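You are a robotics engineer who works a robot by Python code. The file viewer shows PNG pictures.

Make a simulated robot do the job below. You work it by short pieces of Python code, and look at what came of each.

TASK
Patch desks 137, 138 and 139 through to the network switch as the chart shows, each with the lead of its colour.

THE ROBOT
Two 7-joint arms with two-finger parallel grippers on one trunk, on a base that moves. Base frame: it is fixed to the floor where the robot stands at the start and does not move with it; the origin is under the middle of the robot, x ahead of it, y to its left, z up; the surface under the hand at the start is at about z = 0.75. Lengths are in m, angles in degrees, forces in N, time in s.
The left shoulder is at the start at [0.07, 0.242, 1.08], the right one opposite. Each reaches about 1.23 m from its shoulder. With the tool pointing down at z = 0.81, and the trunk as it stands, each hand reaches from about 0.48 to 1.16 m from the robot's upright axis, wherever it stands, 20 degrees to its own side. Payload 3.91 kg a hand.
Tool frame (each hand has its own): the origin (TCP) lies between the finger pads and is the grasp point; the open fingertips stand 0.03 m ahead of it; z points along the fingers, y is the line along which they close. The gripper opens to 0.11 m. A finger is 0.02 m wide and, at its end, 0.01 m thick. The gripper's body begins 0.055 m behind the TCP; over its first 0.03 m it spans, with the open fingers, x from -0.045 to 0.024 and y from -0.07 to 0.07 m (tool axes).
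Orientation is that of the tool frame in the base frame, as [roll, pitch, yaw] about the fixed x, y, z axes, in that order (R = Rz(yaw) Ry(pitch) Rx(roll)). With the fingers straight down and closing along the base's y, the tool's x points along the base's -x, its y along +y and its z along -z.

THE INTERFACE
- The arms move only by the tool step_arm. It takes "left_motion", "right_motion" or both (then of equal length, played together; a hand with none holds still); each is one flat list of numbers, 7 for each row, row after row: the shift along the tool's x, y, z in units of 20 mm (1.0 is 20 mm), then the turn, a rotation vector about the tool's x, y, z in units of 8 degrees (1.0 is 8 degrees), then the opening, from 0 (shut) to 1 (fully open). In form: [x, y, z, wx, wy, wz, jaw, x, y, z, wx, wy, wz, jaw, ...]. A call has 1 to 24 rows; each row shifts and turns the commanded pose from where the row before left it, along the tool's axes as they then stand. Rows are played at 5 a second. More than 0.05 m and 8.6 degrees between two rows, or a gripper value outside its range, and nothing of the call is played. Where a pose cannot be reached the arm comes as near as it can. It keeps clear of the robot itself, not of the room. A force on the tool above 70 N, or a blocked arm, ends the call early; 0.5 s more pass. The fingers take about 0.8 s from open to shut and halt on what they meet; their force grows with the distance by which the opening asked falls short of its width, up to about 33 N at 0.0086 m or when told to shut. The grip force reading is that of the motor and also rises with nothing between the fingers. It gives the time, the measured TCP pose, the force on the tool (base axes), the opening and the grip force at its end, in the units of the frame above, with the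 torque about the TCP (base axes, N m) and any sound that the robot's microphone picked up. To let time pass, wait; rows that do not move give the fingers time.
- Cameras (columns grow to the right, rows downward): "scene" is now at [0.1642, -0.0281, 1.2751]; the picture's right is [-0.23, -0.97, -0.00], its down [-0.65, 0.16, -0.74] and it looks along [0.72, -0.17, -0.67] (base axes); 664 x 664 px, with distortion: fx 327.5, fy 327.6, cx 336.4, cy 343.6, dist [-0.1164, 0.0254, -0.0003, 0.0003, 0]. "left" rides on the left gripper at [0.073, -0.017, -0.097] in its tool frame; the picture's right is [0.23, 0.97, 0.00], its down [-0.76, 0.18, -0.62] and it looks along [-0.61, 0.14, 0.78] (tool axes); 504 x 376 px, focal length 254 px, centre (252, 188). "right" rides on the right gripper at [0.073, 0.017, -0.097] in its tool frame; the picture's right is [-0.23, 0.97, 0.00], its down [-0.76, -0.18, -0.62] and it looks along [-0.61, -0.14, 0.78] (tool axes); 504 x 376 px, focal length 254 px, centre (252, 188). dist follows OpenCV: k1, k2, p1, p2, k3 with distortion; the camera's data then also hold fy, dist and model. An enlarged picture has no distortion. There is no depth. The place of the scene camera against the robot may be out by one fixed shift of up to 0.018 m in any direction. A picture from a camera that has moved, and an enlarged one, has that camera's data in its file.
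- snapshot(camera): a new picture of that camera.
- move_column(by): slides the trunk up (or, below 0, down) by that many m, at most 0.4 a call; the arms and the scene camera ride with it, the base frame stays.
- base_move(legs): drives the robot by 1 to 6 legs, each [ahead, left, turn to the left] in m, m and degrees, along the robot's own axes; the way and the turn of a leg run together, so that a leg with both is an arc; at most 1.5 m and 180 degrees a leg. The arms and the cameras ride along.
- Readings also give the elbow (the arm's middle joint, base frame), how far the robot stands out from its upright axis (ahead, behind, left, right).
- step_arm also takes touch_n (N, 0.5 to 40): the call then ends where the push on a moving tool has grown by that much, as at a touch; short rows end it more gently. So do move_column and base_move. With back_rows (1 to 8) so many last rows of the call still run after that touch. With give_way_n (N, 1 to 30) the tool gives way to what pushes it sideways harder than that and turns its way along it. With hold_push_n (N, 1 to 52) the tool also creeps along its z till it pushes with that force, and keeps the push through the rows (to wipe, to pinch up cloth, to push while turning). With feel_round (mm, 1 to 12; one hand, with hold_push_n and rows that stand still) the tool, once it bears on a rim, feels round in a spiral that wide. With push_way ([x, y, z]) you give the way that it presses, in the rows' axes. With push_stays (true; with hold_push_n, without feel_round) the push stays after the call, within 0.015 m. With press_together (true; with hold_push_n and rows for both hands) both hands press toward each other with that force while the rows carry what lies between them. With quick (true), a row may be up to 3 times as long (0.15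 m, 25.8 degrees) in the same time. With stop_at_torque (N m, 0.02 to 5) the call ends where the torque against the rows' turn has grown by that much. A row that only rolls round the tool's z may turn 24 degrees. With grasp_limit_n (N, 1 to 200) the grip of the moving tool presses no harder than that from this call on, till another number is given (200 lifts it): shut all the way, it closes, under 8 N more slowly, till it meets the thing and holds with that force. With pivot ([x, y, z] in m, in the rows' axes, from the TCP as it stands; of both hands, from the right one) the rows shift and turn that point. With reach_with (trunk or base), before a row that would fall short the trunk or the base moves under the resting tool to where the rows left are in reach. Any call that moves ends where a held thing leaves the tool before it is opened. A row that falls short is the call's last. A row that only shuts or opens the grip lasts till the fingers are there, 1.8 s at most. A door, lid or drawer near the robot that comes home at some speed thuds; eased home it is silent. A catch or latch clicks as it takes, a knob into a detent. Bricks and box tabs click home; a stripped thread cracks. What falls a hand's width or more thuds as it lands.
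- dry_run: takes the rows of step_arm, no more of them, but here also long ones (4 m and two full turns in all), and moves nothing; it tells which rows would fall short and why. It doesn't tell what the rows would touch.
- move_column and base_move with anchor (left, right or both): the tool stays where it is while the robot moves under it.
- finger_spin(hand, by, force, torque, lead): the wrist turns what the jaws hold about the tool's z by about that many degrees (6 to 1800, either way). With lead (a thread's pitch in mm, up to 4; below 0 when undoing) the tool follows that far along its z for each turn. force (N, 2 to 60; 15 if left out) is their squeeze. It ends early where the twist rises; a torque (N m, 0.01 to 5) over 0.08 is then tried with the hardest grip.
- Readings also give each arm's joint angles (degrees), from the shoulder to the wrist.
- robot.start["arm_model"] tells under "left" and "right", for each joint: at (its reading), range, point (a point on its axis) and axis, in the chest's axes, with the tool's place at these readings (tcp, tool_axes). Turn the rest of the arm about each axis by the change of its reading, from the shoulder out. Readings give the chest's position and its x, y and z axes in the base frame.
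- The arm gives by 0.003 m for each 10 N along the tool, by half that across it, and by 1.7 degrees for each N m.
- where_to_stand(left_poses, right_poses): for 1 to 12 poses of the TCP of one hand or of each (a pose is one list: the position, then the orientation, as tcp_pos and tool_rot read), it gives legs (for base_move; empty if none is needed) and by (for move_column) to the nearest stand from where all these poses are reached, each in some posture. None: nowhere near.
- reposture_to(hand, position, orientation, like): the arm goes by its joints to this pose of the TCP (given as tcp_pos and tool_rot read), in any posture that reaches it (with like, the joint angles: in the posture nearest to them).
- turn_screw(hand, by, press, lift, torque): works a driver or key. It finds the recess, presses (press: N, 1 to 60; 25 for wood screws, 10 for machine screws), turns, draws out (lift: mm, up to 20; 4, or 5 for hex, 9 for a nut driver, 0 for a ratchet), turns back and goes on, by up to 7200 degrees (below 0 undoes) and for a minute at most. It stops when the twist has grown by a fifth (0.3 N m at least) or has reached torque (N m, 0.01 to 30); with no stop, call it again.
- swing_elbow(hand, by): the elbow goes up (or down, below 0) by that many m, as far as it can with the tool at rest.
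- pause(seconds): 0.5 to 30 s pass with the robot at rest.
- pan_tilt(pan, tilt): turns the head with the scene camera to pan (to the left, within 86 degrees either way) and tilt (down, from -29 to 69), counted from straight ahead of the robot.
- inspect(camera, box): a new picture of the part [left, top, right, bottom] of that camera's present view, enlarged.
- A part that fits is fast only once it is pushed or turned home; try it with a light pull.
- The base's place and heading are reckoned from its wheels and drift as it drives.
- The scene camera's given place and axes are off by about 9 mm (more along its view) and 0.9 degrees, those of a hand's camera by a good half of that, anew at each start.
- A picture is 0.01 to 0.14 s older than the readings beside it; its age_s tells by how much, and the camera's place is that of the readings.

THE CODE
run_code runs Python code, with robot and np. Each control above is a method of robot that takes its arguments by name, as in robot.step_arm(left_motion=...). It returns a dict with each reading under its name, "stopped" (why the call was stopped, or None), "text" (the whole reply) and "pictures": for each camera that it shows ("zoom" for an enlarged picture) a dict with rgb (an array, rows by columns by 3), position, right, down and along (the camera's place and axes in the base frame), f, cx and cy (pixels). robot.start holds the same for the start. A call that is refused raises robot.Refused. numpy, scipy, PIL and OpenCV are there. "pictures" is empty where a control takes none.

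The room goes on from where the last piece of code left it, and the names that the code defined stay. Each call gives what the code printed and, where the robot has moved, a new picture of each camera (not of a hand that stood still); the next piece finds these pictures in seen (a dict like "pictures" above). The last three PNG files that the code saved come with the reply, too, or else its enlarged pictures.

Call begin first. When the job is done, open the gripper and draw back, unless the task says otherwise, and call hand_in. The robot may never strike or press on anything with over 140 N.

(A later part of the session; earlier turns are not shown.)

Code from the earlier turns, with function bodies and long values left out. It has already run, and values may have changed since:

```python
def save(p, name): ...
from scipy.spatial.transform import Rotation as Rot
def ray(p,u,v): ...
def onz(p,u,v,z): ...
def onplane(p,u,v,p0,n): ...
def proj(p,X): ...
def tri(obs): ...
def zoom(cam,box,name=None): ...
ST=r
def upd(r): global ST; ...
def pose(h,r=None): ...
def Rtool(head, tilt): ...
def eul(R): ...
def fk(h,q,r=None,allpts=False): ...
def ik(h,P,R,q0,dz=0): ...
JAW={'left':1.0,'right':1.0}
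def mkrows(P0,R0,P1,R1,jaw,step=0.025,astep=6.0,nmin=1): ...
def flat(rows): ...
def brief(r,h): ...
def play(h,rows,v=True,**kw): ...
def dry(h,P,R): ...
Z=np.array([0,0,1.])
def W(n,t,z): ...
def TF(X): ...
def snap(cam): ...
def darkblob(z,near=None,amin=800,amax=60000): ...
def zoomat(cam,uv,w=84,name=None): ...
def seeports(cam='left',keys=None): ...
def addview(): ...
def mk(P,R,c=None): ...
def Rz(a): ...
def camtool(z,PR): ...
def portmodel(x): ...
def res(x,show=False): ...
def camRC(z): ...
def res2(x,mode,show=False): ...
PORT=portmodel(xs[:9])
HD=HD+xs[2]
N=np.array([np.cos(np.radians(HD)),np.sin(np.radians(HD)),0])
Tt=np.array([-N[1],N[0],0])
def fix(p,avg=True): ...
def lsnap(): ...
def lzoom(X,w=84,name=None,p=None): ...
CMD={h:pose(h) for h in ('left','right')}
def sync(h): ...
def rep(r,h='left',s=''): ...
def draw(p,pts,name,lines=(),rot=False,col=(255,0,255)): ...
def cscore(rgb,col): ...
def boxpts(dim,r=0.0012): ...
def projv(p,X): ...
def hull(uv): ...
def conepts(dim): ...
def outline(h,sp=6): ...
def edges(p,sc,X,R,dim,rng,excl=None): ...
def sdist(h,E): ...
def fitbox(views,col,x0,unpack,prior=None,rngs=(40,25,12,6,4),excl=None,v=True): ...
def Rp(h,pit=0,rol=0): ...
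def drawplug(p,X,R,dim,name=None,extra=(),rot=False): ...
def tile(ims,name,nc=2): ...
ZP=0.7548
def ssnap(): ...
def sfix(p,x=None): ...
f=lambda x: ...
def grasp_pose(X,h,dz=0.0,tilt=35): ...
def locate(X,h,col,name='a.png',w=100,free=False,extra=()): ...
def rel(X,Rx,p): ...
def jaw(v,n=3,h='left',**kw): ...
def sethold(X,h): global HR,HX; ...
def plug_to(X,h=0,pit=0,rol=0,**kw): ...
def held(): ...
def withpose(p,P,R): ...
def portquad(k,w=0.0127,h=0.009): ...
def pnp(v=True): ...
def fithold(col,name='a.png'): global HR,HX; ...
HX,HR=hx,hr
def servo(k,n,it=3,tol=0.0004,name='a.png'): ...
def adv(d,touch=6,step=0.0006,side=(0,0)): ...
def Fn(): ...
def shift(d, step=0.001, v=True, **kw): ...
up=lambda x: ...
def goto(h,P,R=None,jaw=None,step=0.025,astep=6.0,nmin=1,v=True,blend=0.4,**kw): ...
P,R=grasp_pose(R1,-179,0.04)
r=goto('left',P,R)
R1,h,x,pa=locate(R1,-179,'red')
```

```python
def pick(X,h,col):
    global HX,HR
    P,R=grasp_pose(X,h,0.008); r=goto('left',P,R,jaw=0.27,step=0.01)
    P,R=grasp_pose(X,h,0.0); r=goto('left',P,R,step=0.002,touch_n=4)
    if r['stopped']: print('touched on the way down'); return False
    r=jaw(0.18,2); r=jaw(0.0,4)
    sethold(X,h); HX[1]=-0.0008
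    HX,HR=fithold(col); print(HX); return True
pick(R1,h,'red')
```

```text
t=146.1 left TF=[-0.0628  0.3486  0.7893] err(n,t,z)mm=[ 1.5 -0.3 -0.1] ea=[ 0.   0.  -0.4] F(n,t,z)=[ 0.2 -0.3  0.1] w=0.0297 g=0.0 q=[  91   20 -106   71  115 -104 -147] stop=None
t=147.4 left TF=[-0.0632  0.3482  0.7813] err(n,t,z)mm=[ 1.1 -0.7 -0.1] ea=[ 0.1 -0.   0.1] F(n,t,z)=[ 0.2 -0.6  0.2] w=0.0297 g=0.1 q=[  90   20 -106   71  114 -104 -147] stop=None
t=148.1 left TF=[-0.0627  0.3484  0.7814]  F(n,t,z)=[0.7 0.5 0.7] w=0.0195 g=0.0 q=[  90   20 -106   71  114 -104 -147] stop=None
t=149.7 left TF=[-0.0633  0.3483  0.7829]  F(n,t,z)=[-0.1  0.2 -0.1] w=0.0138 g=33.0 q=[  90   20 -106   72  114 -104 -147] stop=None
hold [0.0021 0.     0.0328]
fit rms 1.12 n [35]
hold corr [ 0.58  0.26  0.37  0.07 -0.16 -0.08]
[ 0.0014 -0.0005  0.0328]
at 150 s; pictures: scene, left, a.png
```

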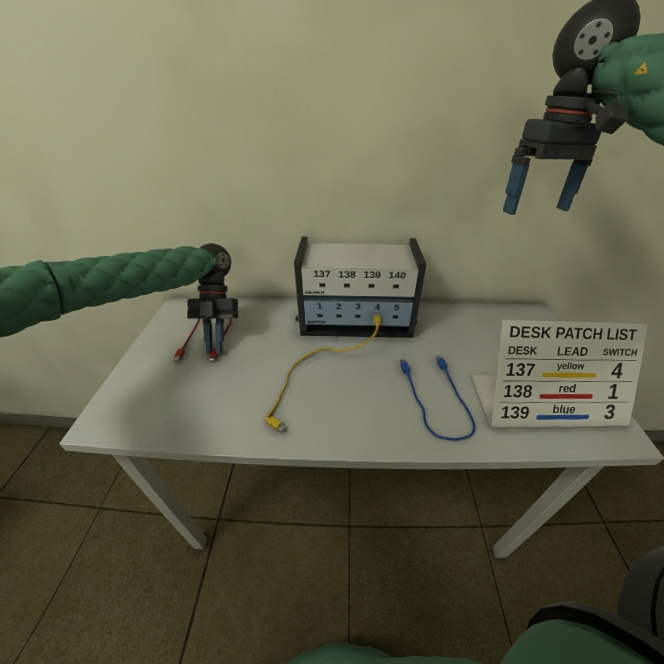

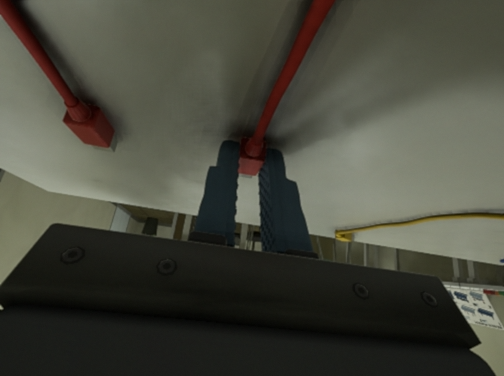

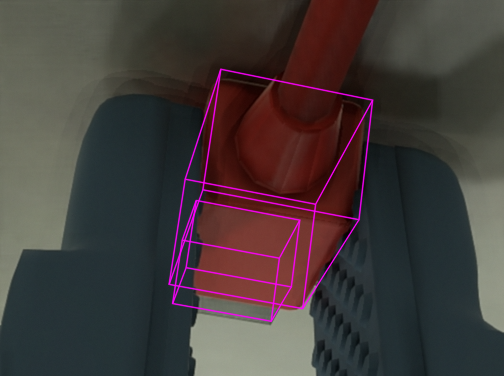

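```python
HX=np.array([0.0012,-0.0008,0.0318]); HR=Rtool(0,35).T.copy()
r=plug_to(R1+[0,0,0.04]-N*0.01,h,step=0.01)
for (n_,t_,h_) in [(-0.14,0.31,-135),(-0.16,0.22,-85),(-0.13,0.13,-40),(-0.075,0.0926,0)]:
    r=plug_to(W(n_,t_,0.816),h_,step=0.012,astep=5)
    if r['stopped']: break
upd(robot.pause(seconds=0.6))
hx,hr=fithold('red'); print(hx)
```

```text
t=151.3 left TF=[-0.0723  0.3477  0.8219] err(n,t,z)mm=[ 0.7 -0.5  0.4] ea=[ 0.1 -0.3  0. ] F(n,t,z)=[ 0.3  0.1 -0.5] w=0.0138 g=32.9 q=[  93   21 -105   74  116 -105 -145] stop=None
t=153.7 left TF=[-0.1278  0.3213  0.844 ] err(n,t,z)mm=[-0.6 -0.4  1.3] ea=[-0.4  0.3 -0.1] F(n,t,z)=[-0.2  0.5 -1.1] w=0.0137 g=32.6 q=[  94   32 -104   89  128  -85 -104] stop=None
t=156.4 left TF=[-0.1594  0.2374  0.8418] err(n,t,z)mm=[ 1.3  0.2 -0.9] ea=[ 0.2  0.  -0.1] F(n,t,z)=[ 0.2  0.1 -0.5] w=0.0137 g=32.6 q=[ 100   37 -110  108  119  -47  -48] stop=None
t=158.9 left TF=[-0.1424  0.1411  0.8427] err(n,t,z)mm=[ 0.3 -0.6 -0. ] ea=[-0.3 -0.   0.4] F(n,t,z)=[-0.1  0.2  0.2] w=0.0137 g=33.7 q=[ 110   25 -121  117   68  -33   47] stop=None
t=160.8 left TF=[-0.0914  0.0921  0.8442] err(n,t,z)mm=[ 0.9 -1.3  1.5] ea=[ 0.2  0.1 -0.2] F(n,t,z)=[0.5 0.1 0.4] w=0.0138 g=33.3 q=[ 105   14 -114  111   58  -61   91] stop=None
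fit rms 0.86 n [58]
hold corr [-0.43 -0.18 -0.04 -0.07 -0.45  0.05]
[ 0.0016 -0.001   0.0316]
at 161 s; pictures: scene, left, a.png
```

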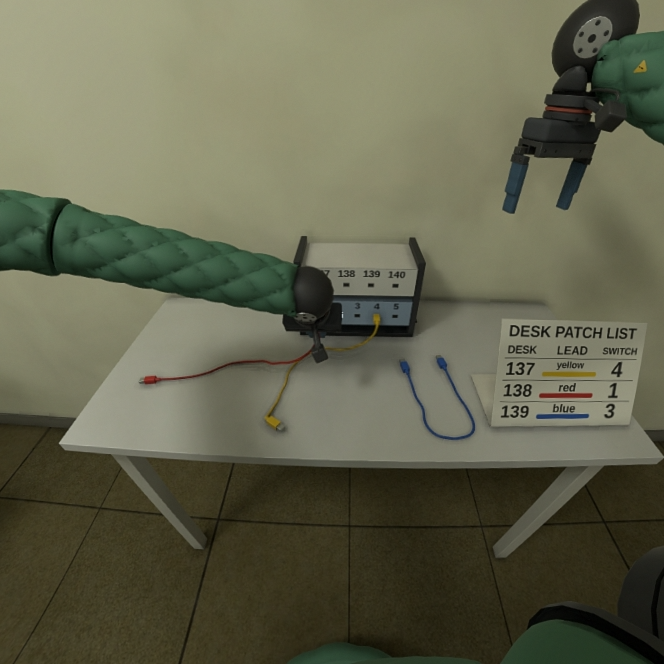

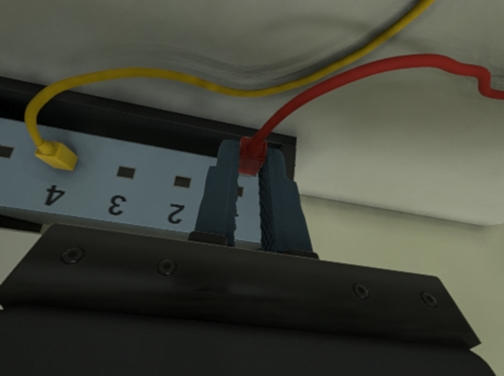

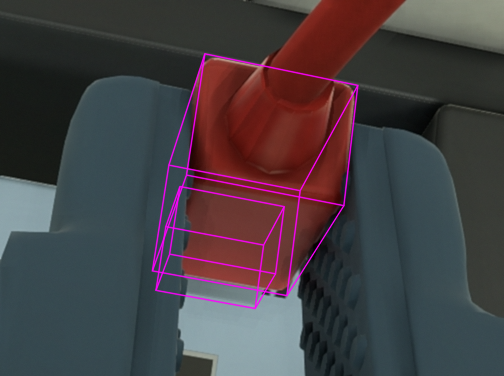

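```python
HX,HR=hx,hr
servo('1',-0.031)
```

```text
pnp [('2', np.float64(1.05)), ('3', np.float64(1.05))] [-0.03  1.12 -0.63  0.01  0.03  0.03] max res 0.6
 plug err mm [44.56  0.8  -0.31] deg [-0.24  0.31  0.38]
pnp [('2', np.float64(1.06)), ('3', np.float64(1.06))] [ 0.8   0.35 -0.49 -0.01  0.01  0.07] max res 0.4
 plug err mm [-0.55 -1.33 -0.06] deg [-0.17  0.23 -0.05]
pnp [('2', np.float64(1.05)), ('3', np.float64(1.05))] [ 0.29  0.36 -0.87 -0.01  0.02  0.04] max res 0.5
 plug err mm [-0.86  0.08  0.44] deg [ 0.28  0.26 -0.08]
pnp [('2', np.float64(1.05)), ('3', np.float64(1.04))] [ 0.18  0.44 -0.05 -0.02  0.01  0.02] max res 0.2
 plug err mm [ 0.27 -0.11  0.1 ] deg [ 0.28 -0.37 -0.06]
at 167 s; pictures: scene, left, a.png
```

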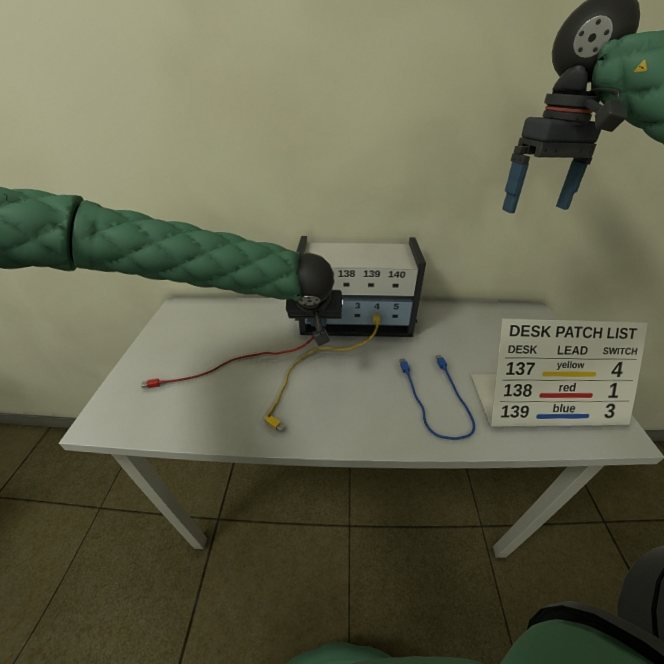

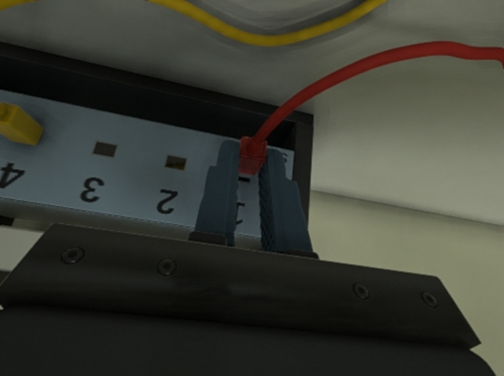

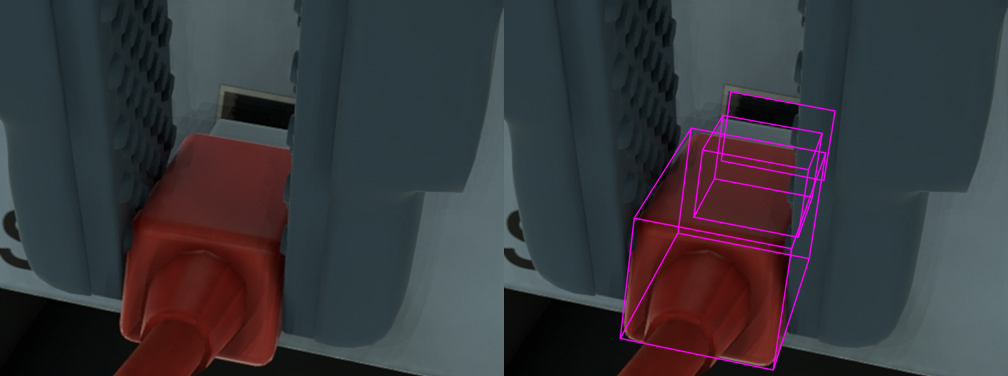

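```python
def plugn(): return TF(held()[0])[0]
HEARD=[]
def shift(d,step=0.001,v=True,**kw):
    P0,R0=CMD['left']; r=play('left',mkrows(P0,R0,P0+d,R0,JAW['left'],step),v=False,**kw); CMD['left']=(P0+d,R0)
    if r['stopped']: sync('left')
    r2=upd(robot.pause(seconds=0.5))
    ex=[l for l in (r['text']+'\n'+r2['text']).split('\n') if not any(l.startswith(k) for k in ('clock','left_','right_','trunk travel','robot x','stands out','chest','head pan','left joints','right joints'))]
    if ex: print('  >>',ex); HEARD.extend(ex)
    F=np.array(r2['left_ft_force'])
    if v: print(f"t={r2['clock']} plug={(TF(held()[0])*1000).round(1)} F={np.round([F@N,F@Tt,F[2]],1)} w={r2['left_width']}")
    return r
def insert(k):
    HEARD.clear()
    r=shift(N*0.007,step=0.0006,touch_n=6)
    if r['stopped'] or Fn()<-4: print('rim?'); return False
    r=shift(N*0.004,step=0.0006,touch_n=8)
    if r['stopped'] and plugn()<-0.022: print('rim?'); return False
    for i in range(10):
        shift(N*0.002,step=0.0005)
        if Fn()<-16: break
    servo(k,-0.013,it=0)
    return any('snap' in s for s in HEARD)
print(insert('1'))
```

```text
t=169.8 plug=[-26.   91.6 816.4] F=[-1.  -0.2 -0.6] w=0.0137
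t=172.2 plug=[-21.2  91.9 816.9] F=[-2.3 -0.2 -1.8] w=0.0137
t=173.6 plug=[-20.   93.5 817.3] F=[-4.2  1.6 -1.3] w=0.0137
t=175.1 plug=[-19.3  92.6 816.1] F=[-7.5  0.8 -0.5] w=0.0137
t=176.7 plug=[-18.7  92.5 817.2] F=[-11.5   1.9  -1. ] w=0.0137
  >> ['heard: snap']
t=178.2 plug=[-15.2  92.4 816.7] F=[-8.6  0.5  1.3] w=0.0137
t=179.8 plug=[-14.1  91.9 816.5] F=[-10.8  -0.3   1.4] w=0.0137
t=181.2 plug=[-14.   91.9 816.6] F=[-16.2   0.    1.3] w=0.0137
pnp [('2', np.float64(1.04)), ('3', np.float64(1.04))] [ 0.2   0.41  0.39 -0.03  0.    0.01] max res 0.2
 plug err mm [ 0.41  0.12 -0.64] deg [ 0.15 -0.85 -0.1 ]
True
at 181 s; pictures: scene, left, a.png
```

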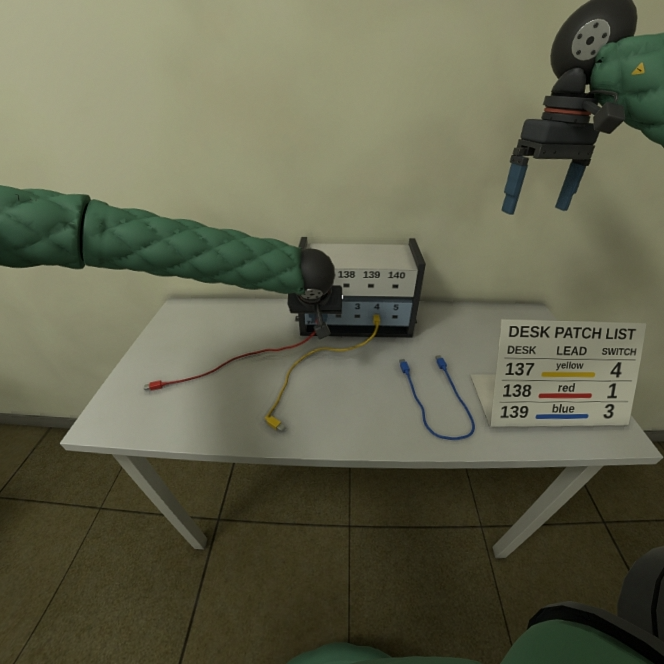

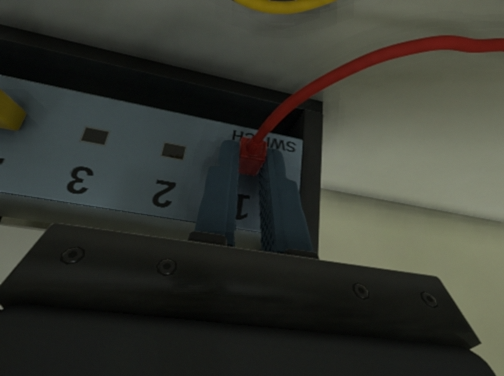

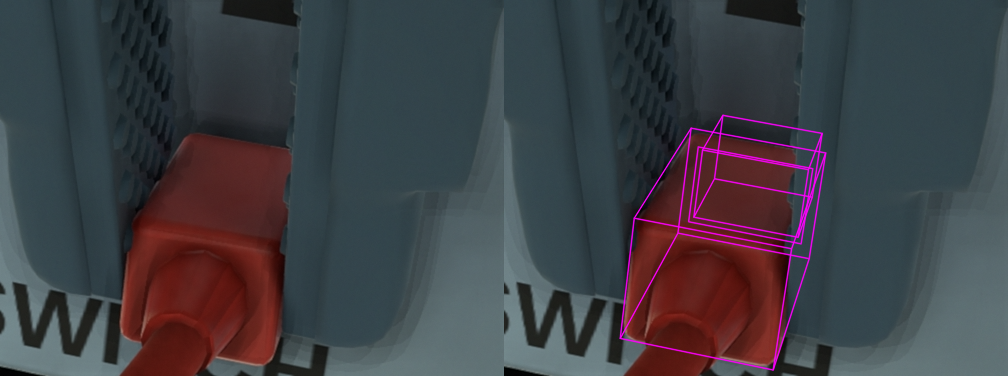

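```python
def finish():
    shift(-N*0.004)
    for i in range(6):
        if Fn()>2.5: break
        shift(-N*0.001)
    held_ok=Fn()>2.5 and plugn()>-0.0155
    print('pull test',held_ok)
    shift(N*0.005); shift(-N*0.003)
    r=jaw(0.24,4); upd(robot.pause(seconds=0.5)); sync('left')
    P,R=CMD['left']; r=goto('left',P-N*0.02+Z*0.03,R,step=0.008); return held_ok
finish()
r=goto('left',W(-0.09,0.09,0.89),Rtool(HD,30),jaw=0.4); upd(robot.pause(seconds=0.5))
z=lzoom(PORT['1']-N*0.015,100); save({'rgb':z['rgb'][::-1,::-1]},'b.png')
B1=W(-0.1148,-0.1097,ZP); h=10.3
P,R=grasp_pose(B1,h,0.10); r=goto('left',P,R,jaw=0.35)
P,R=grasp_pose(B1,h,0.04); r=goto('left',P,R); print(TF(r['left_elbow']))
B1,h,x,pa=locate(B1,h,'blue')
```

```text
t=182.6 plug=[-14.   91.9 816.4] F=[-4.2 -1.6  1.2] w=0.0137
t=183.6 plug=[-14.   91.9 816.4] F=[-0.5 -2.2 -1. ] w=0.0137
t=184.6 plug=[-14.1  91.9 816.3] F=[ 3.  -1.7 -1.7] w=0.0137
pull test True
t=186.5 plug=[-14.   91.8 816.5] F=[-15.   -0.6   1. ] w=0.0137
t=188.0 plug=[-14.1  91.9 816.4] F=[-4.5 -1.  -1.2] w=0.0137
t=190.0 left TF=[-0.0309  0.0931  0.8431]  F(n,t,z)=[ 0.7 -0.2  0.3] w=0.0269 g=0.1 q=[ 104   12 -113  102   62  -58   84] stop=None
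t=191.9 left TF=[-0.0497  0.0931  0.8728] err(n,t,z)mm=[ 1.2  0.  -0.3] ea=[ 0.  -0.1  0.2] F(n,t,z)=[-0.3  0.4 -1.1] w=0.0269 g=0.0 q=[ 106   13 -112  105   63  -60   85] stop=None
t=192.7 left TF=[-0.0889  0.0903  0.8916] err(n,t,z)mm=[1.1 0.3 1.6] ea=[0.4 0.3 0. ] F(n,t,z)=[ 0.9  0.6 -0.8] w=0.0435 g=0.0 q=[ 108   14 -111  109   70  -62   84] stop=None
t=195.4 left TF=[-0.1285 -0.1124  0.8823] err(n,t,z)mm=[2.1 0.2 0.9] ea=[ 0.3 -0.2  0. ] F(n,t,z)=[-0.9  0.1  0.4] w=0.0389 g=0.0 q=[ 107   -7 -107  102   66  -75  108] stop=None
t=196.4 left TF=[-0.129  -0.1122  0.8202] err(n,t,z)mm=[ 1.5  0.3 -1.2] ea=[-0.2  0.  -0.1] F(n,t,z)=[-0.1 -0.7  0.1] w=0.0389 g=0.1 q=[ 104   -9 -111  102   62  -73  111] stop=None
[-0.3095  0.3233  1.1904]
fit rms 1.04 n [83]
plug [-114.49 -109.18  754.72   12.89   -0.07    1.9 ]
at 197 s; pictures: scene, left, b.png, a.png
```

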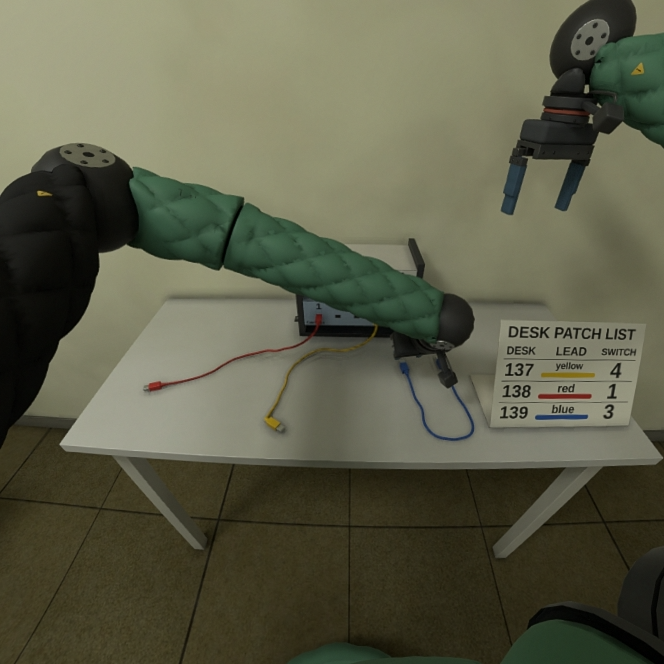

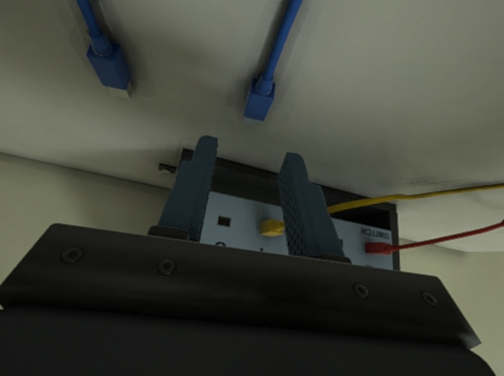

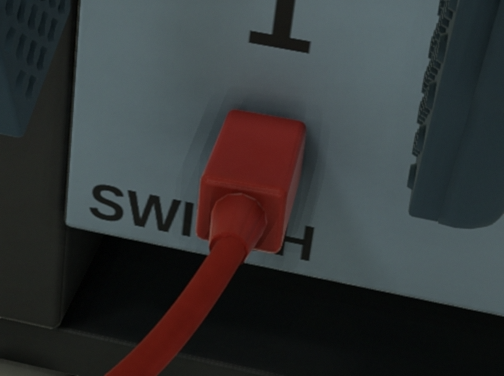

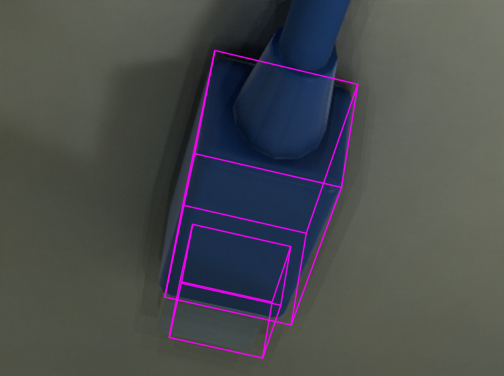

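```python
B1=W(-0.1147,-0.1096,ZP); h=10.5
def pick(X,h,col):
    global HX,HR
    P,R=grasp_pose(X,h,0.008); r=goto('left',P,R,jaw=0.27,step=0.01)
    P,R=grasp_pose(X,h,0.0); r=goto('left',P,R,step=0.002,touch_n=4)
    if r['stopped']: print('touched on the way down'); return False
    Ps=[pose('left')[0],CMD['left'][0]]
    r=jaw(0.18,2); Ps.append(pose('left')[0]); r=jaw(0.0,4); Ps.append(pose('left')[0])
    HX=R.T@(X-np.mean(Ps,0)); HX[1]=-0.0009; HR=Rtool(0,35).T.copy(); print('hold',HX)
    return 0.0125<r['left_width']<0.015
if pick(B1,h,'blue'):
    r=plug_to(W(-0.11,-0.105,0.85),h,step=0.012)
    r=plug_to(W(-0.075,0.0,0.85),0,step=0.012)
    r=plug_to(W(-0.06,0.0,0.822),0,step=0.008,touch_n=4)
    upd(robot.pause(seconds=0.6))
    hx,hr=fithold('blue'); print(hx)
```

```text
t=198.0 left TF=[-0.1303 -0.1131  0.7889] err(n,t,z)mm=[ 0.1 -0.6 -0.5] ea=[-0.   0.3  0.3] F(n,t,z)=[0.2 0.4 0.1] w=0.0297 g=0.0 q=[ 101   -9 -113  101   60  -73  112] stop=None
t=199.3 left TF=[-0.1299 -0.1116  0.7811] err(n,t,z)mm=[ 0.5  0.9 -0.3] ea=[-0.1 -0.2  0.2] F(n,t,z)=[ 0.8  0.2 -0.8] w=0.0297 g=0.1 q=[ 101  -10 -114  101   59  -73  113] stop=None
t=200.1 left TF=[-0.1297 -0.1117  0.7808]  F(n,t,z)=[0.5 0.6 0.5] w=0.0197 g=0.0 q=[ 101  -10 -114  101   59  -73  113] stop=None
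t=201.3 left TF=[-0.1303 -0.1123  0.782 ]  F(n,t,z)=[ 0.5 -0.2 -0.2] w=0.0138 g=33.2 q=[ 101  -10 -114  101   59  -73  113] stop=None
hold [ 0.0025 -0.0009  0.0306]
t=203.4 left TF=[-0.1247 -0.1083  0.8779] err(n,t,z)mm=[ 0.7 -1.3  1.4] ea=[ 0.1 -0.1  0.2] F(n,t,z)=[0.4 0.4 0.5] w=0.0138 g=32.7 q=[ 107   -7 -108  102   66  -75  108] stop=None
t=205.9 left TF=[-0.0909  0.0005  0.8758] err(n,t,z)mm=[-0.4 -0.4 -0.7] ea=[-0.1 -0.2 -0.1] F(n,t,z)=[-0.3 -0.2 -0.1] w=0.0138 g=32.8 q=[ 107    5 -111  107   63  -64   94] stop=None
t=207.5 left TF=[-0.0754  0.0007  0.8478] err(n,t,z)mm=[ 0.1 -0.2 -0.7] ea=[ 0.  -0.2 -0.1] F(n,t,z)=[-0.2 -0.3  0.2] w=0.0138 g=33.7 q=[ 105    4 -112  104   60  -63   94] stop=None
fit rms 0.92 n [48]
hold corr [ 0.3  -0.08 -0.16  0.03  0.85 -0.08]
[ 0.0023 -0.001   0.0309]
at 208 s; pictures: scene, left, a.png
```

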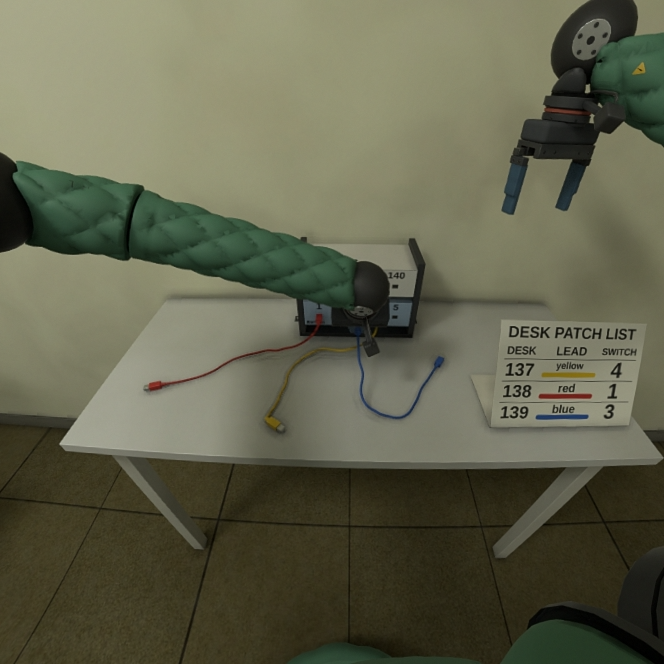

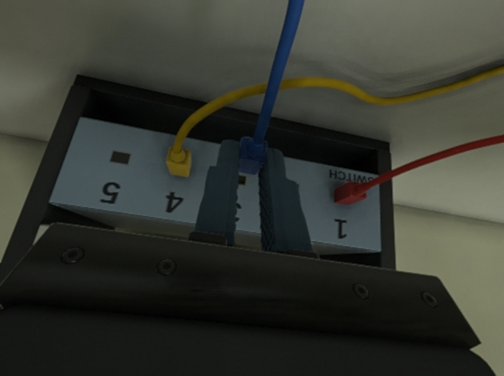

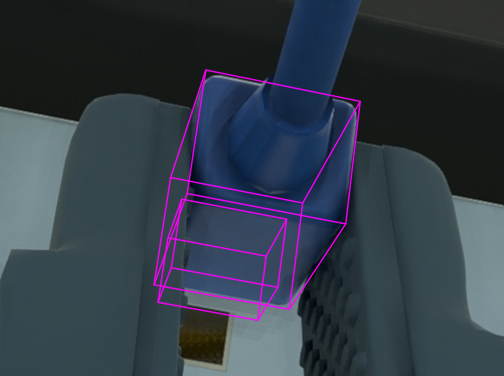

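```python
HX=hx
servo('3',-0.031,it=4)
```

```text
pnp [('5', np.float64(1.05))] [ 0.33  0.54 -0.29  0.02  0.    0.03] max res 0.1
 plug err mm [28.56  0.13 -5.75] deg [-0.14  0.24  0.07]
pnp [('5', np.float64(1.04))] [-0.45 -0.27 -0.43  0.02  0.01 -0.02] max res 0.1
 plug err mm [0.07 1.15 0.49] deg [-0.12 -0.38 -0.03]
pnp [('5', np.float64(1.04))] [ 0.25  0.53 -0.56  0.04  0.    0.02] max res 0.1
 plug err mm [-0.97 -0.26  0.49] deg [0.38 0.05 0.1 ]
pnp [('5', np.float64(1.05))] [ 0.68  0.65  0.15  0.   -0.01  0.04] max res 0.1
 plug err mm [ 0.79 -0.33 -0.32] deg [-0.11 -0.01 -0.09]
pnp [('5', np.float64(1.05))] [-0.08  0.25 -0.67  0.04  0.01 -0.  ] max res 0.1
 plug err mm [ 0.25  0.25 -0.59] deg [-0.18  0.    0.  ]
at 214 s; pictures: scene, left, a.png
```

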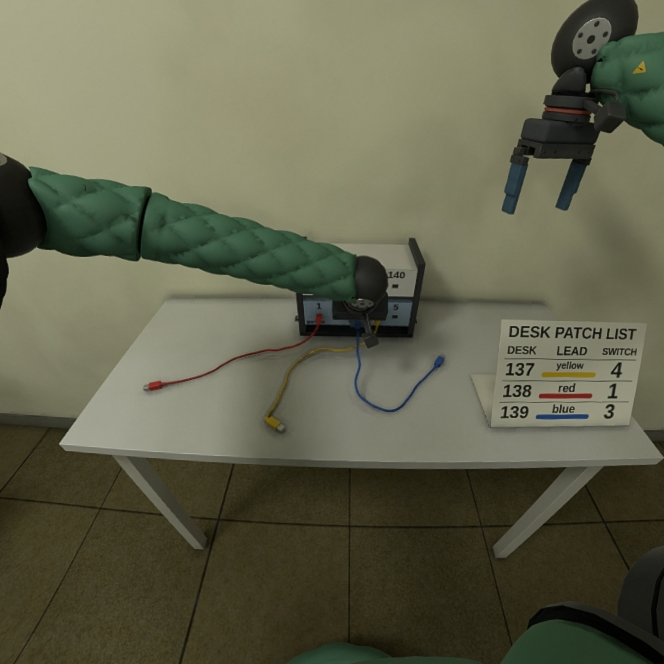

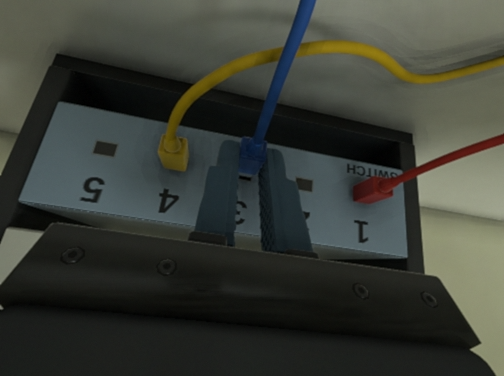

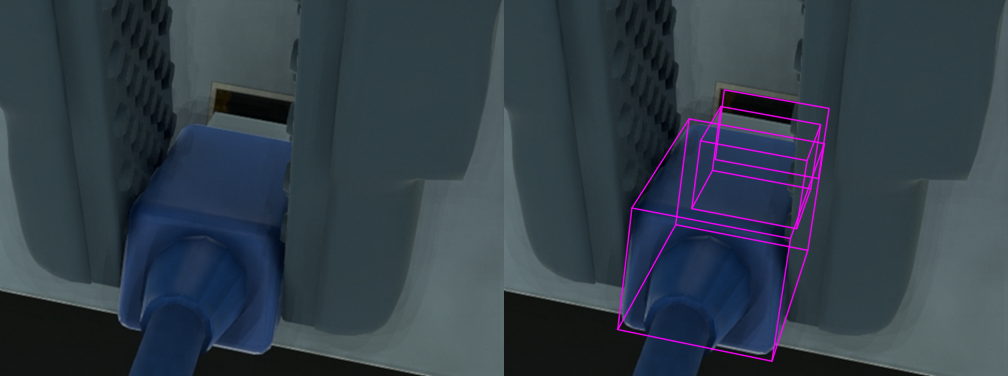

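```python
ok=insert('3'); print(ok)
```

```text
>> ["stopped in row 11 (left hand): the force on the tool changed by as much as was asked; the commanded pose now lies on the row's line, as far along as the tool got"]
t=217.6 plug=[-25.6  -0.4 817.5] F=[1.2 0.2 0.7] w=0.0138
rim?
False
at 218 s; pictures: scene, left
```

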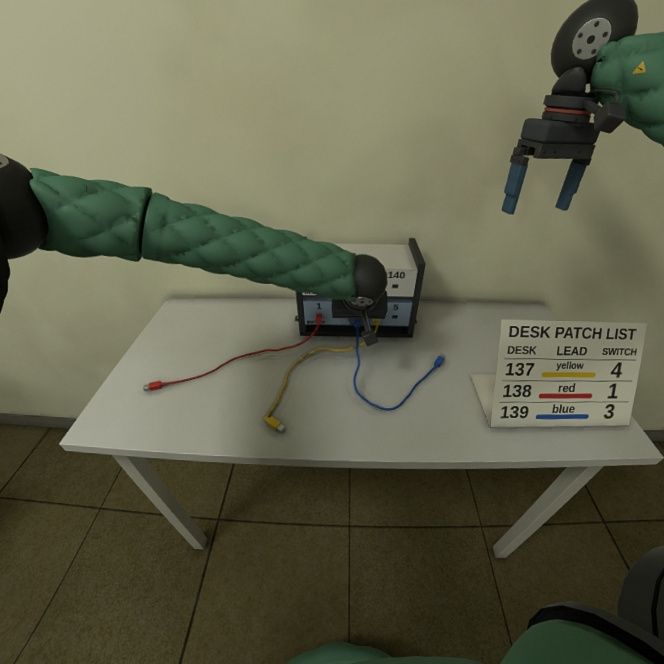

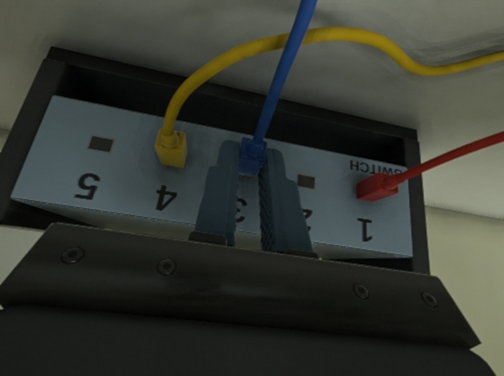

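```python
servo('3',-0.0256,it=0)
z=lzoom(PORT['3'],42); save({'rgb':z['rgb'][::-1,::-1]},'b.png')
```

```text
pnp [('5', np.float64(1.05))] [ 0.51  0.49  0.07  0.   -0.01  0.03] max res 0.1
 plug err mm [-0.6  -0.44 -0.73] deg [-0.09  0.09  0.07]
at 218 s; pictures: a.png, b.png
```

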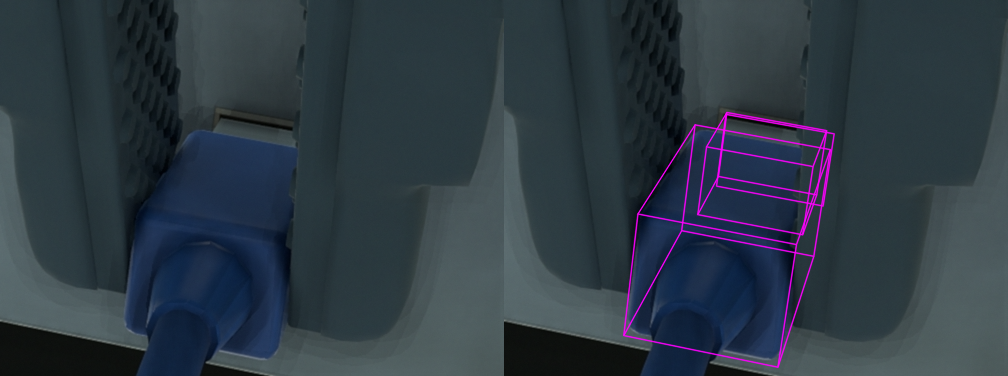

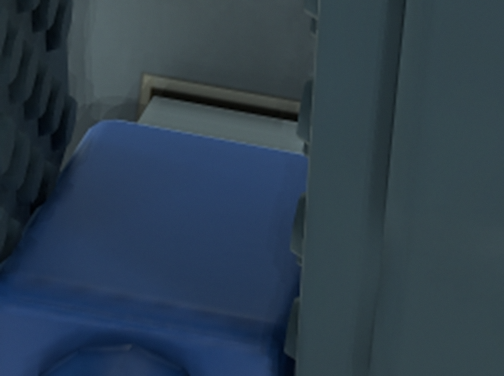

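```python
shift(-Z*0.0006-Tt*0.0003)
def insert2(k):
    r=shift(N*0.003,step=0.0005)
    if Fn()<-7 and plugn()<-0.0235: print('rim?'); return False
    for i in range(10):
        shift(N*0.002,step=0.0005)
        if Fn()<-16: break
    servo(k,-0.013,it=0)
    return any('snap' in s for s in HEARD)
print(insert2('3'))
```

```text
t=218.5 plug=[-25.6  -0.9 817.4] F=[-0.5  0.6  1.5] w=0.0138
t=220.6 plug=[-24.1   0.2 817.9] F=[-2.1  1.6  2.1] w=0.0138
t=222.2 plug=[-22.2  -0.6 817. ] F=[-3.1  1.3  2. ] w=0.0138
t=223.6 plug=[-19.9  -0.4 817.2] F=[-4.6  2.2  1.4] w=0.0138
t=225.1 plug=[-19.3  -0.7 817.4] F=[-7.6  3.   1.4] w=0.0138
t=226.5 plug=[-17.9   0.4 816.3] F=[-10.    3.5   1.5] w=0.0138
  >> ['heard: snap']
t=228.0 plug=[-15.5   0.2 816.9] F=[-9.1  2.2  0.6] w=0.0138
t=229.4 plug=[-14.4  -0.1 816.6] F=[-10.7   0.6   1.8] w=0.0138
t=230.9 plug=[-14.4  -0.1 816.5] F=[-17.1   3.9   3.5] w=0.0138
pnp [('2', np.float64(1.04)), ('5', np.float64(1.05))] [ 0.74 -0.24  0.5  -0.02 -0.01  0.01] max res 0.1
 plug err mm [ 0.67  0.49 -0.88] deg [-0.33 -0.47 -0.21]
True
at 231 s; pictures: scene, left, a.png
```

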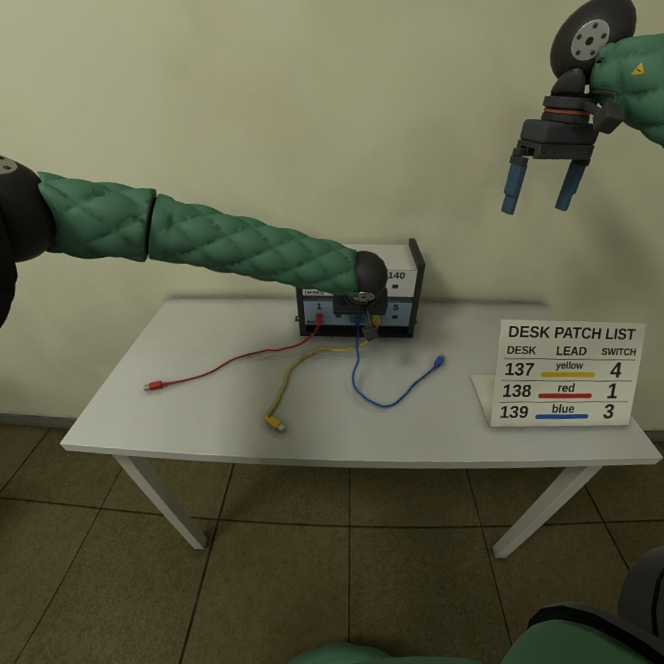

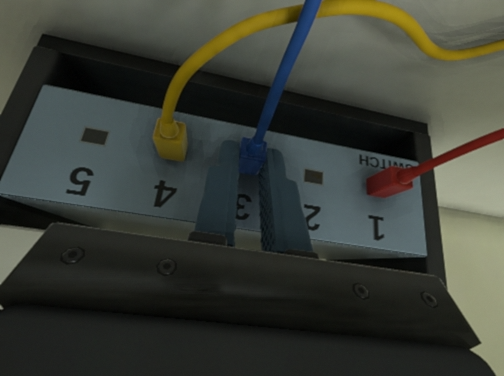

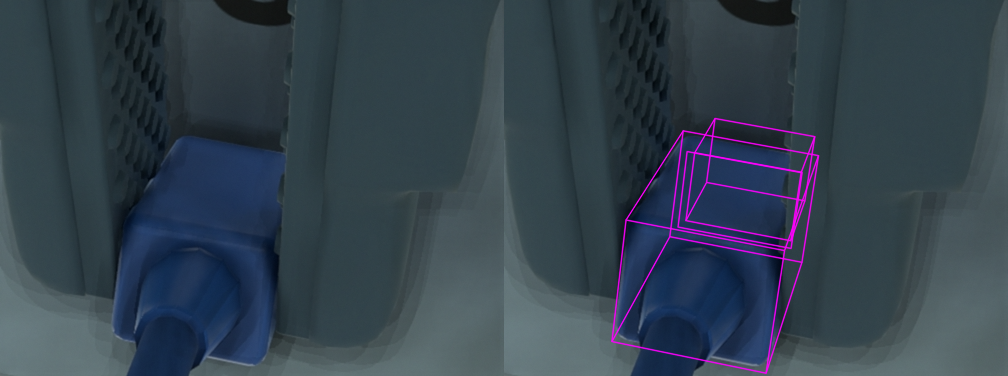

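```python
finish()
r=goto('left',W(-0.09,0.02,0.89),Rtool(HD,30),jaw=0.6); upd(robot.pause(seconds=0.5))
z=lzoom(PORT['2']-N*0.015,260); save({'rgb':z['rgb'][::-1,::-1]},'a.png')
zy=sfix(zoomat('scene',(276,415),110,'b.png'))
```

```text
t=232.4 plug=[-14.4  -0.1 816.4] F=[-4.5  1.9  1.5] w=0.0138
t=233.4 plug=[-14.4  -0.  816.3] F=[-0.4 -0.3  1.9] w=0.0138
t=234.5 plug=[-14.5  -0.1 816.2] F=[1.9 1.  2.7] w=0.0138
t=235.5 plug=[-14.4  -0.8 817.1] F=[ 5.9 -1.4  1.8] w=0.0138
pull test True
t=237.3 plug=[-14.4  -1.  817.2] F=[-11.    2.8   4.8] w=0.0138
t=238.7 plug=[-14.5  -0.9 817.2] F=[-3.7  1.8  3.1] w=0.0138
t=240.3 left TF=[-0.0286  0.0001  0.8438]  F(n,t,z)=[-0.3 -0.2  0.3] w=0.0265 g=0.1 q=[ 104    3 -112   98   63  -61   88] stop=None
t=242.3 left TF=[-0.0487  0.0004  0.8723] err(n,t,z)mm=[-0.1  0.3 -1.4] ea=[0. 0. 0.] F(n,t,z)=[-0.1  0.3  0.3] w=0.0265 g=0.0 q=[ 106    4 -111  101   64  -63   89] stop=None
t=243.1 left TF=[-0.0911  0.0215  0.8884] err(n,t,z)mm=[-1.1  1.5 -1.6] ea=[-0.3 -0.2  0.1] F(n,t,z)=[0.3 0.2 0.5] w=0.0655 g=0.1 q=[ 107    7 -109  106   69  -64   88] stop=None
at 244 s; pictures: scene, left, a.png, b.png
```

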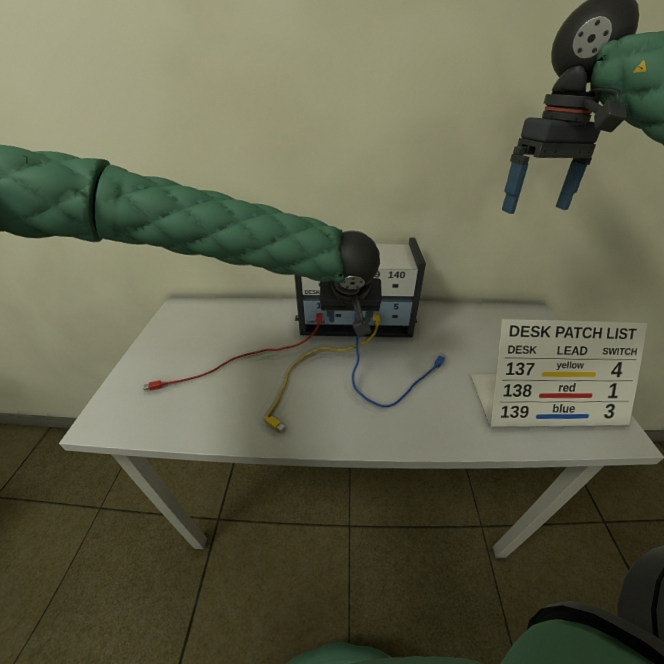

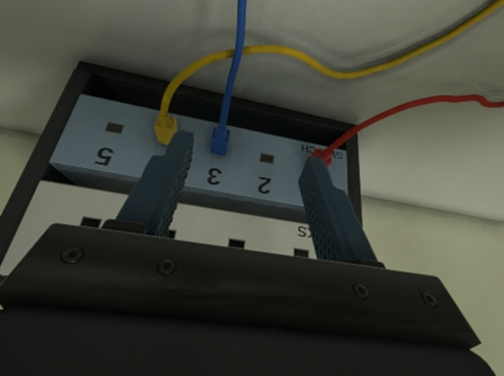

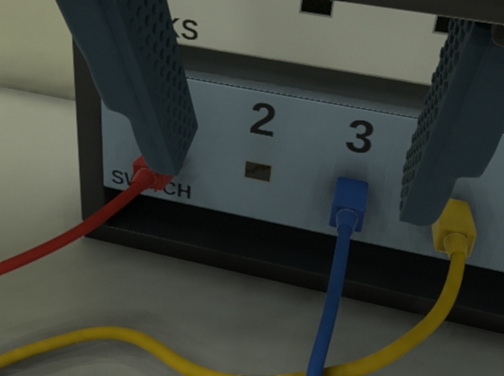

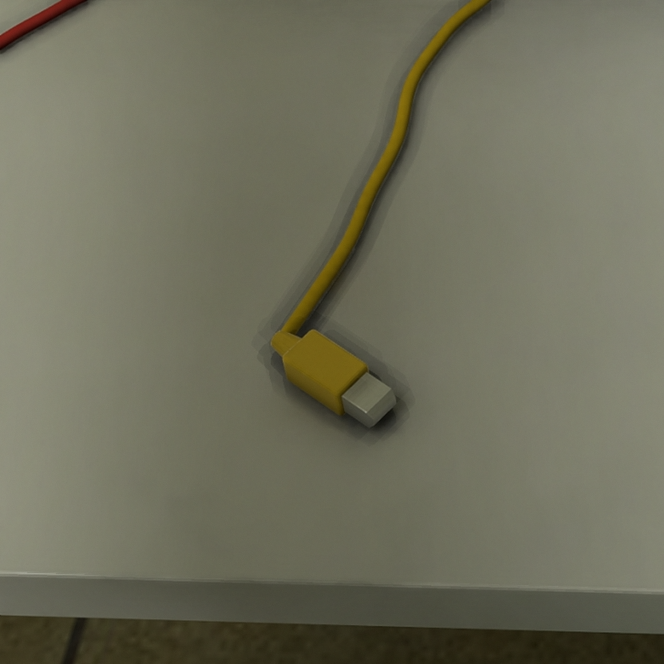

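```python
Y2=onz(zy,325,372,ZP); nn=onz(zy,385,412,ZP); d=TF(nn)-TF(Y2); h=np.degrees(np.arctan2(d[1],d[0])); print(TF(Y2),h)
r=goto('left',W(-0.2,0.08,0.96),Rtool(HD-20,30),jaw=0.35)
r=goto('left',W(-0.25,0.18,1.05),Rtool(HD-70,25))
q=np.array(ST['left_joint angles']); qb=q.copy(); qb[4]-=180; qb[5]*=-1; qb[6]+=180; print(qb)
P=W(-0.25,0.18,1.05); R=Rtool(HD-125,35)
qq,e=ik('left',P,R,np.r_[qb[:4],-70,70,125]); print(qq,e)
try:
    r=upd(robot.reposture_to(hand='left',position=list(P),orientation=list(eul(R)),like=list(qq))); rep(r); print(pose('left')[0]-P); CMD['left']=(P,R)
except robot.Refused as e: print('refused',e)
```

```text
[-0.2793  0.165   0.7548] -124.06421894092627
t=245.2 left TF=[-0.2015  0.0799  0.9576] err(n,t,z)mm=[-1.5 -0.1 -2.4] ea=[-0.2 -0.2  0.1] F(n,t,z)=[0.1 0.3 0.4] w=0.0388 g=0.1 q=[ 113   21 -106  124   74  -58   71] stop=None
t=247.5 left TF=[-0.2495  0.183   1.05  ] err(n,t,z)mm=[0.5 3.  0. ] ea=[-0.1 -0.  -0.3] F(n,t,z)=[ 0.8 -0.6 -0.3] w=0.0388 g=0.2 q=[112  38 -97 122 111 -62  -8] stop=None
[112.1  38.  -97.  121.8 -68.6  61.6 171.7]
[101.4421  33.6609 -89.9305 109.5682 -46.134   80.0218 109.7982] 0.00021570786068466472
t=252.5 left TF=[-0.2503  0.1806  1.0493]  F(n,t,z)=[ 0.4 -0.3  0.5] w=0.0388 g=0.1 q=[102  34 -89 110 -46  80 110] stop=None
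[-0.0001  0.0007 -0.0007]
at 253 s; pictures: scene, left
```

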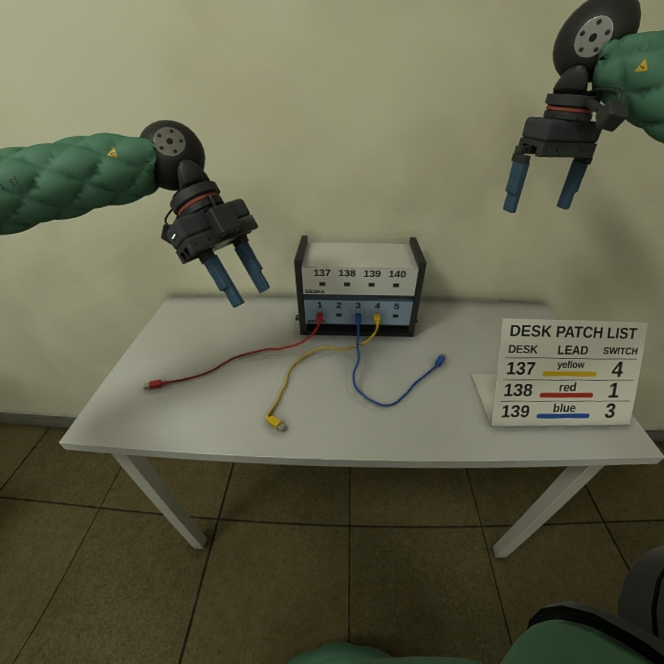

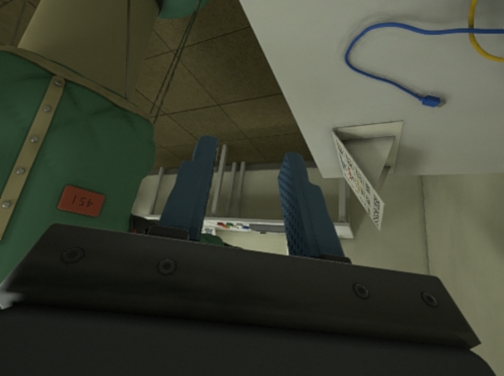

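```python
P,R=grasp_pose(Y2,h,0.04); r=goto('left',P,R); print(TF(r['left_elbow']))
Y2,h,x,pa=locate(Y2,h,'yellow')
```

```text
t=254.9 left TF=[-0.2701  0.1788  0.8205] err(n,t,z)mm=[ 0.2  0.5 -0.9] ea=[-0.2  0.4 -0. ] F(n,t,z)=[-0.2  0.3  0.1] w=0.0388 g=0.1 q=[ 88  35 -99 114 -62  68 107] stop=None
[-0.4944  0.68    1.0563]
fit rms 0.59 n [89]
plug [-278.88  165.66  754.77 -123.83   -0.64    0.69]
at 255 s; pictures: scene, left, a.png
```

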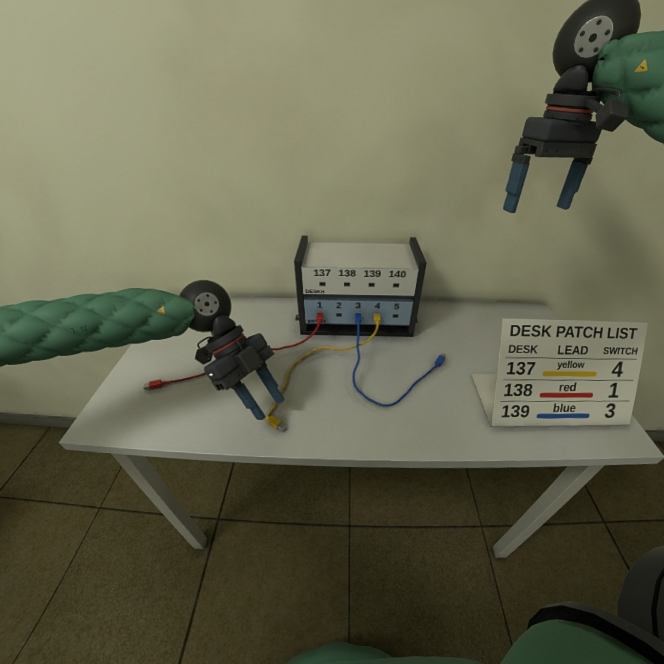

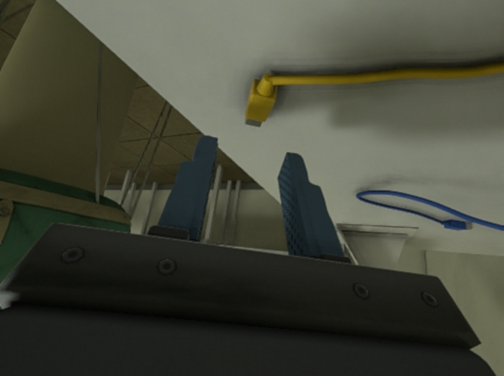

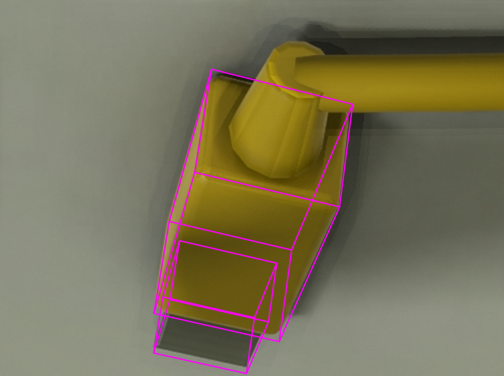

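```python
ok=pick(Y2,h,'yellow'); print(ok)
def plugpose(X,h):
    R=Rp(h)@HR.T; return X-R@HX,R
def drypath(path):
    P0,R0=CMD['left']; rows=[]
    for n_,t_,z_,h_ in path:
        P,R=plugpose(W(n_,t_,z_),h_); rows+=mkrows(P0,R0,P,R,JAW['left'],0.1,20); P0,R0=P,R
    print(len(rows),robot.dry_run(left_motion=flat(rows))['text'])
path=[(-0.275,0.163,0.80,h),(-0.26,0.17,0.83,-180),(-0.21,0.21,0.86,-240),(-0.15,0.20,0.89,-300),(-0.11,0.13,0.905,-340),(-0.07,0.0845,0.9014,-360)]
drypath(path)
```

```text
t=256.6 left TF=[-0.27    0.1804  0.7902] err(n,t,z)mm=[0.  1.5 0.8] ea=[-0.1  0.1 -0.4] F(n,t,z)=[ 0.6  0.  -1.3] w=0.0298 g=0.0 q=[  87   35 -101  114  -64   66  106] stop=None
t=257.9 left TF=[-0.2698  0.1787  0.7813] err(n,t,z)mm=[ 0.2 -0.2 -0.1] ea=[-0.1  0.1  0.2] F(n,t,z)=[ 0.2  0.5 -0.4] w=0.0298 g=0.0 q=[  86   35 -101  113  -64   66  106] stop=None
t=258.9 left TF=[-0.2704  0.1789  0.7819]  F(n,t,z)=[ 0.2 -0.6  0.1] w=0.02 g=0.1 q=[  86   35 -101  113  -64   66  106] stop=None
t=260.3 left TF=[-0.2692  0.1791  0.7813]  F(n,t,z)=[ 0.4 -0.4 -0.1] w=0.0137 g=33.2 q=[  86   35 -101  113  -64   66  106] stop=None
hold [ 0.0022 -0.0009  0.0311]
True
15 every row is in reach
at 260 s; pictures: scene, left
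```

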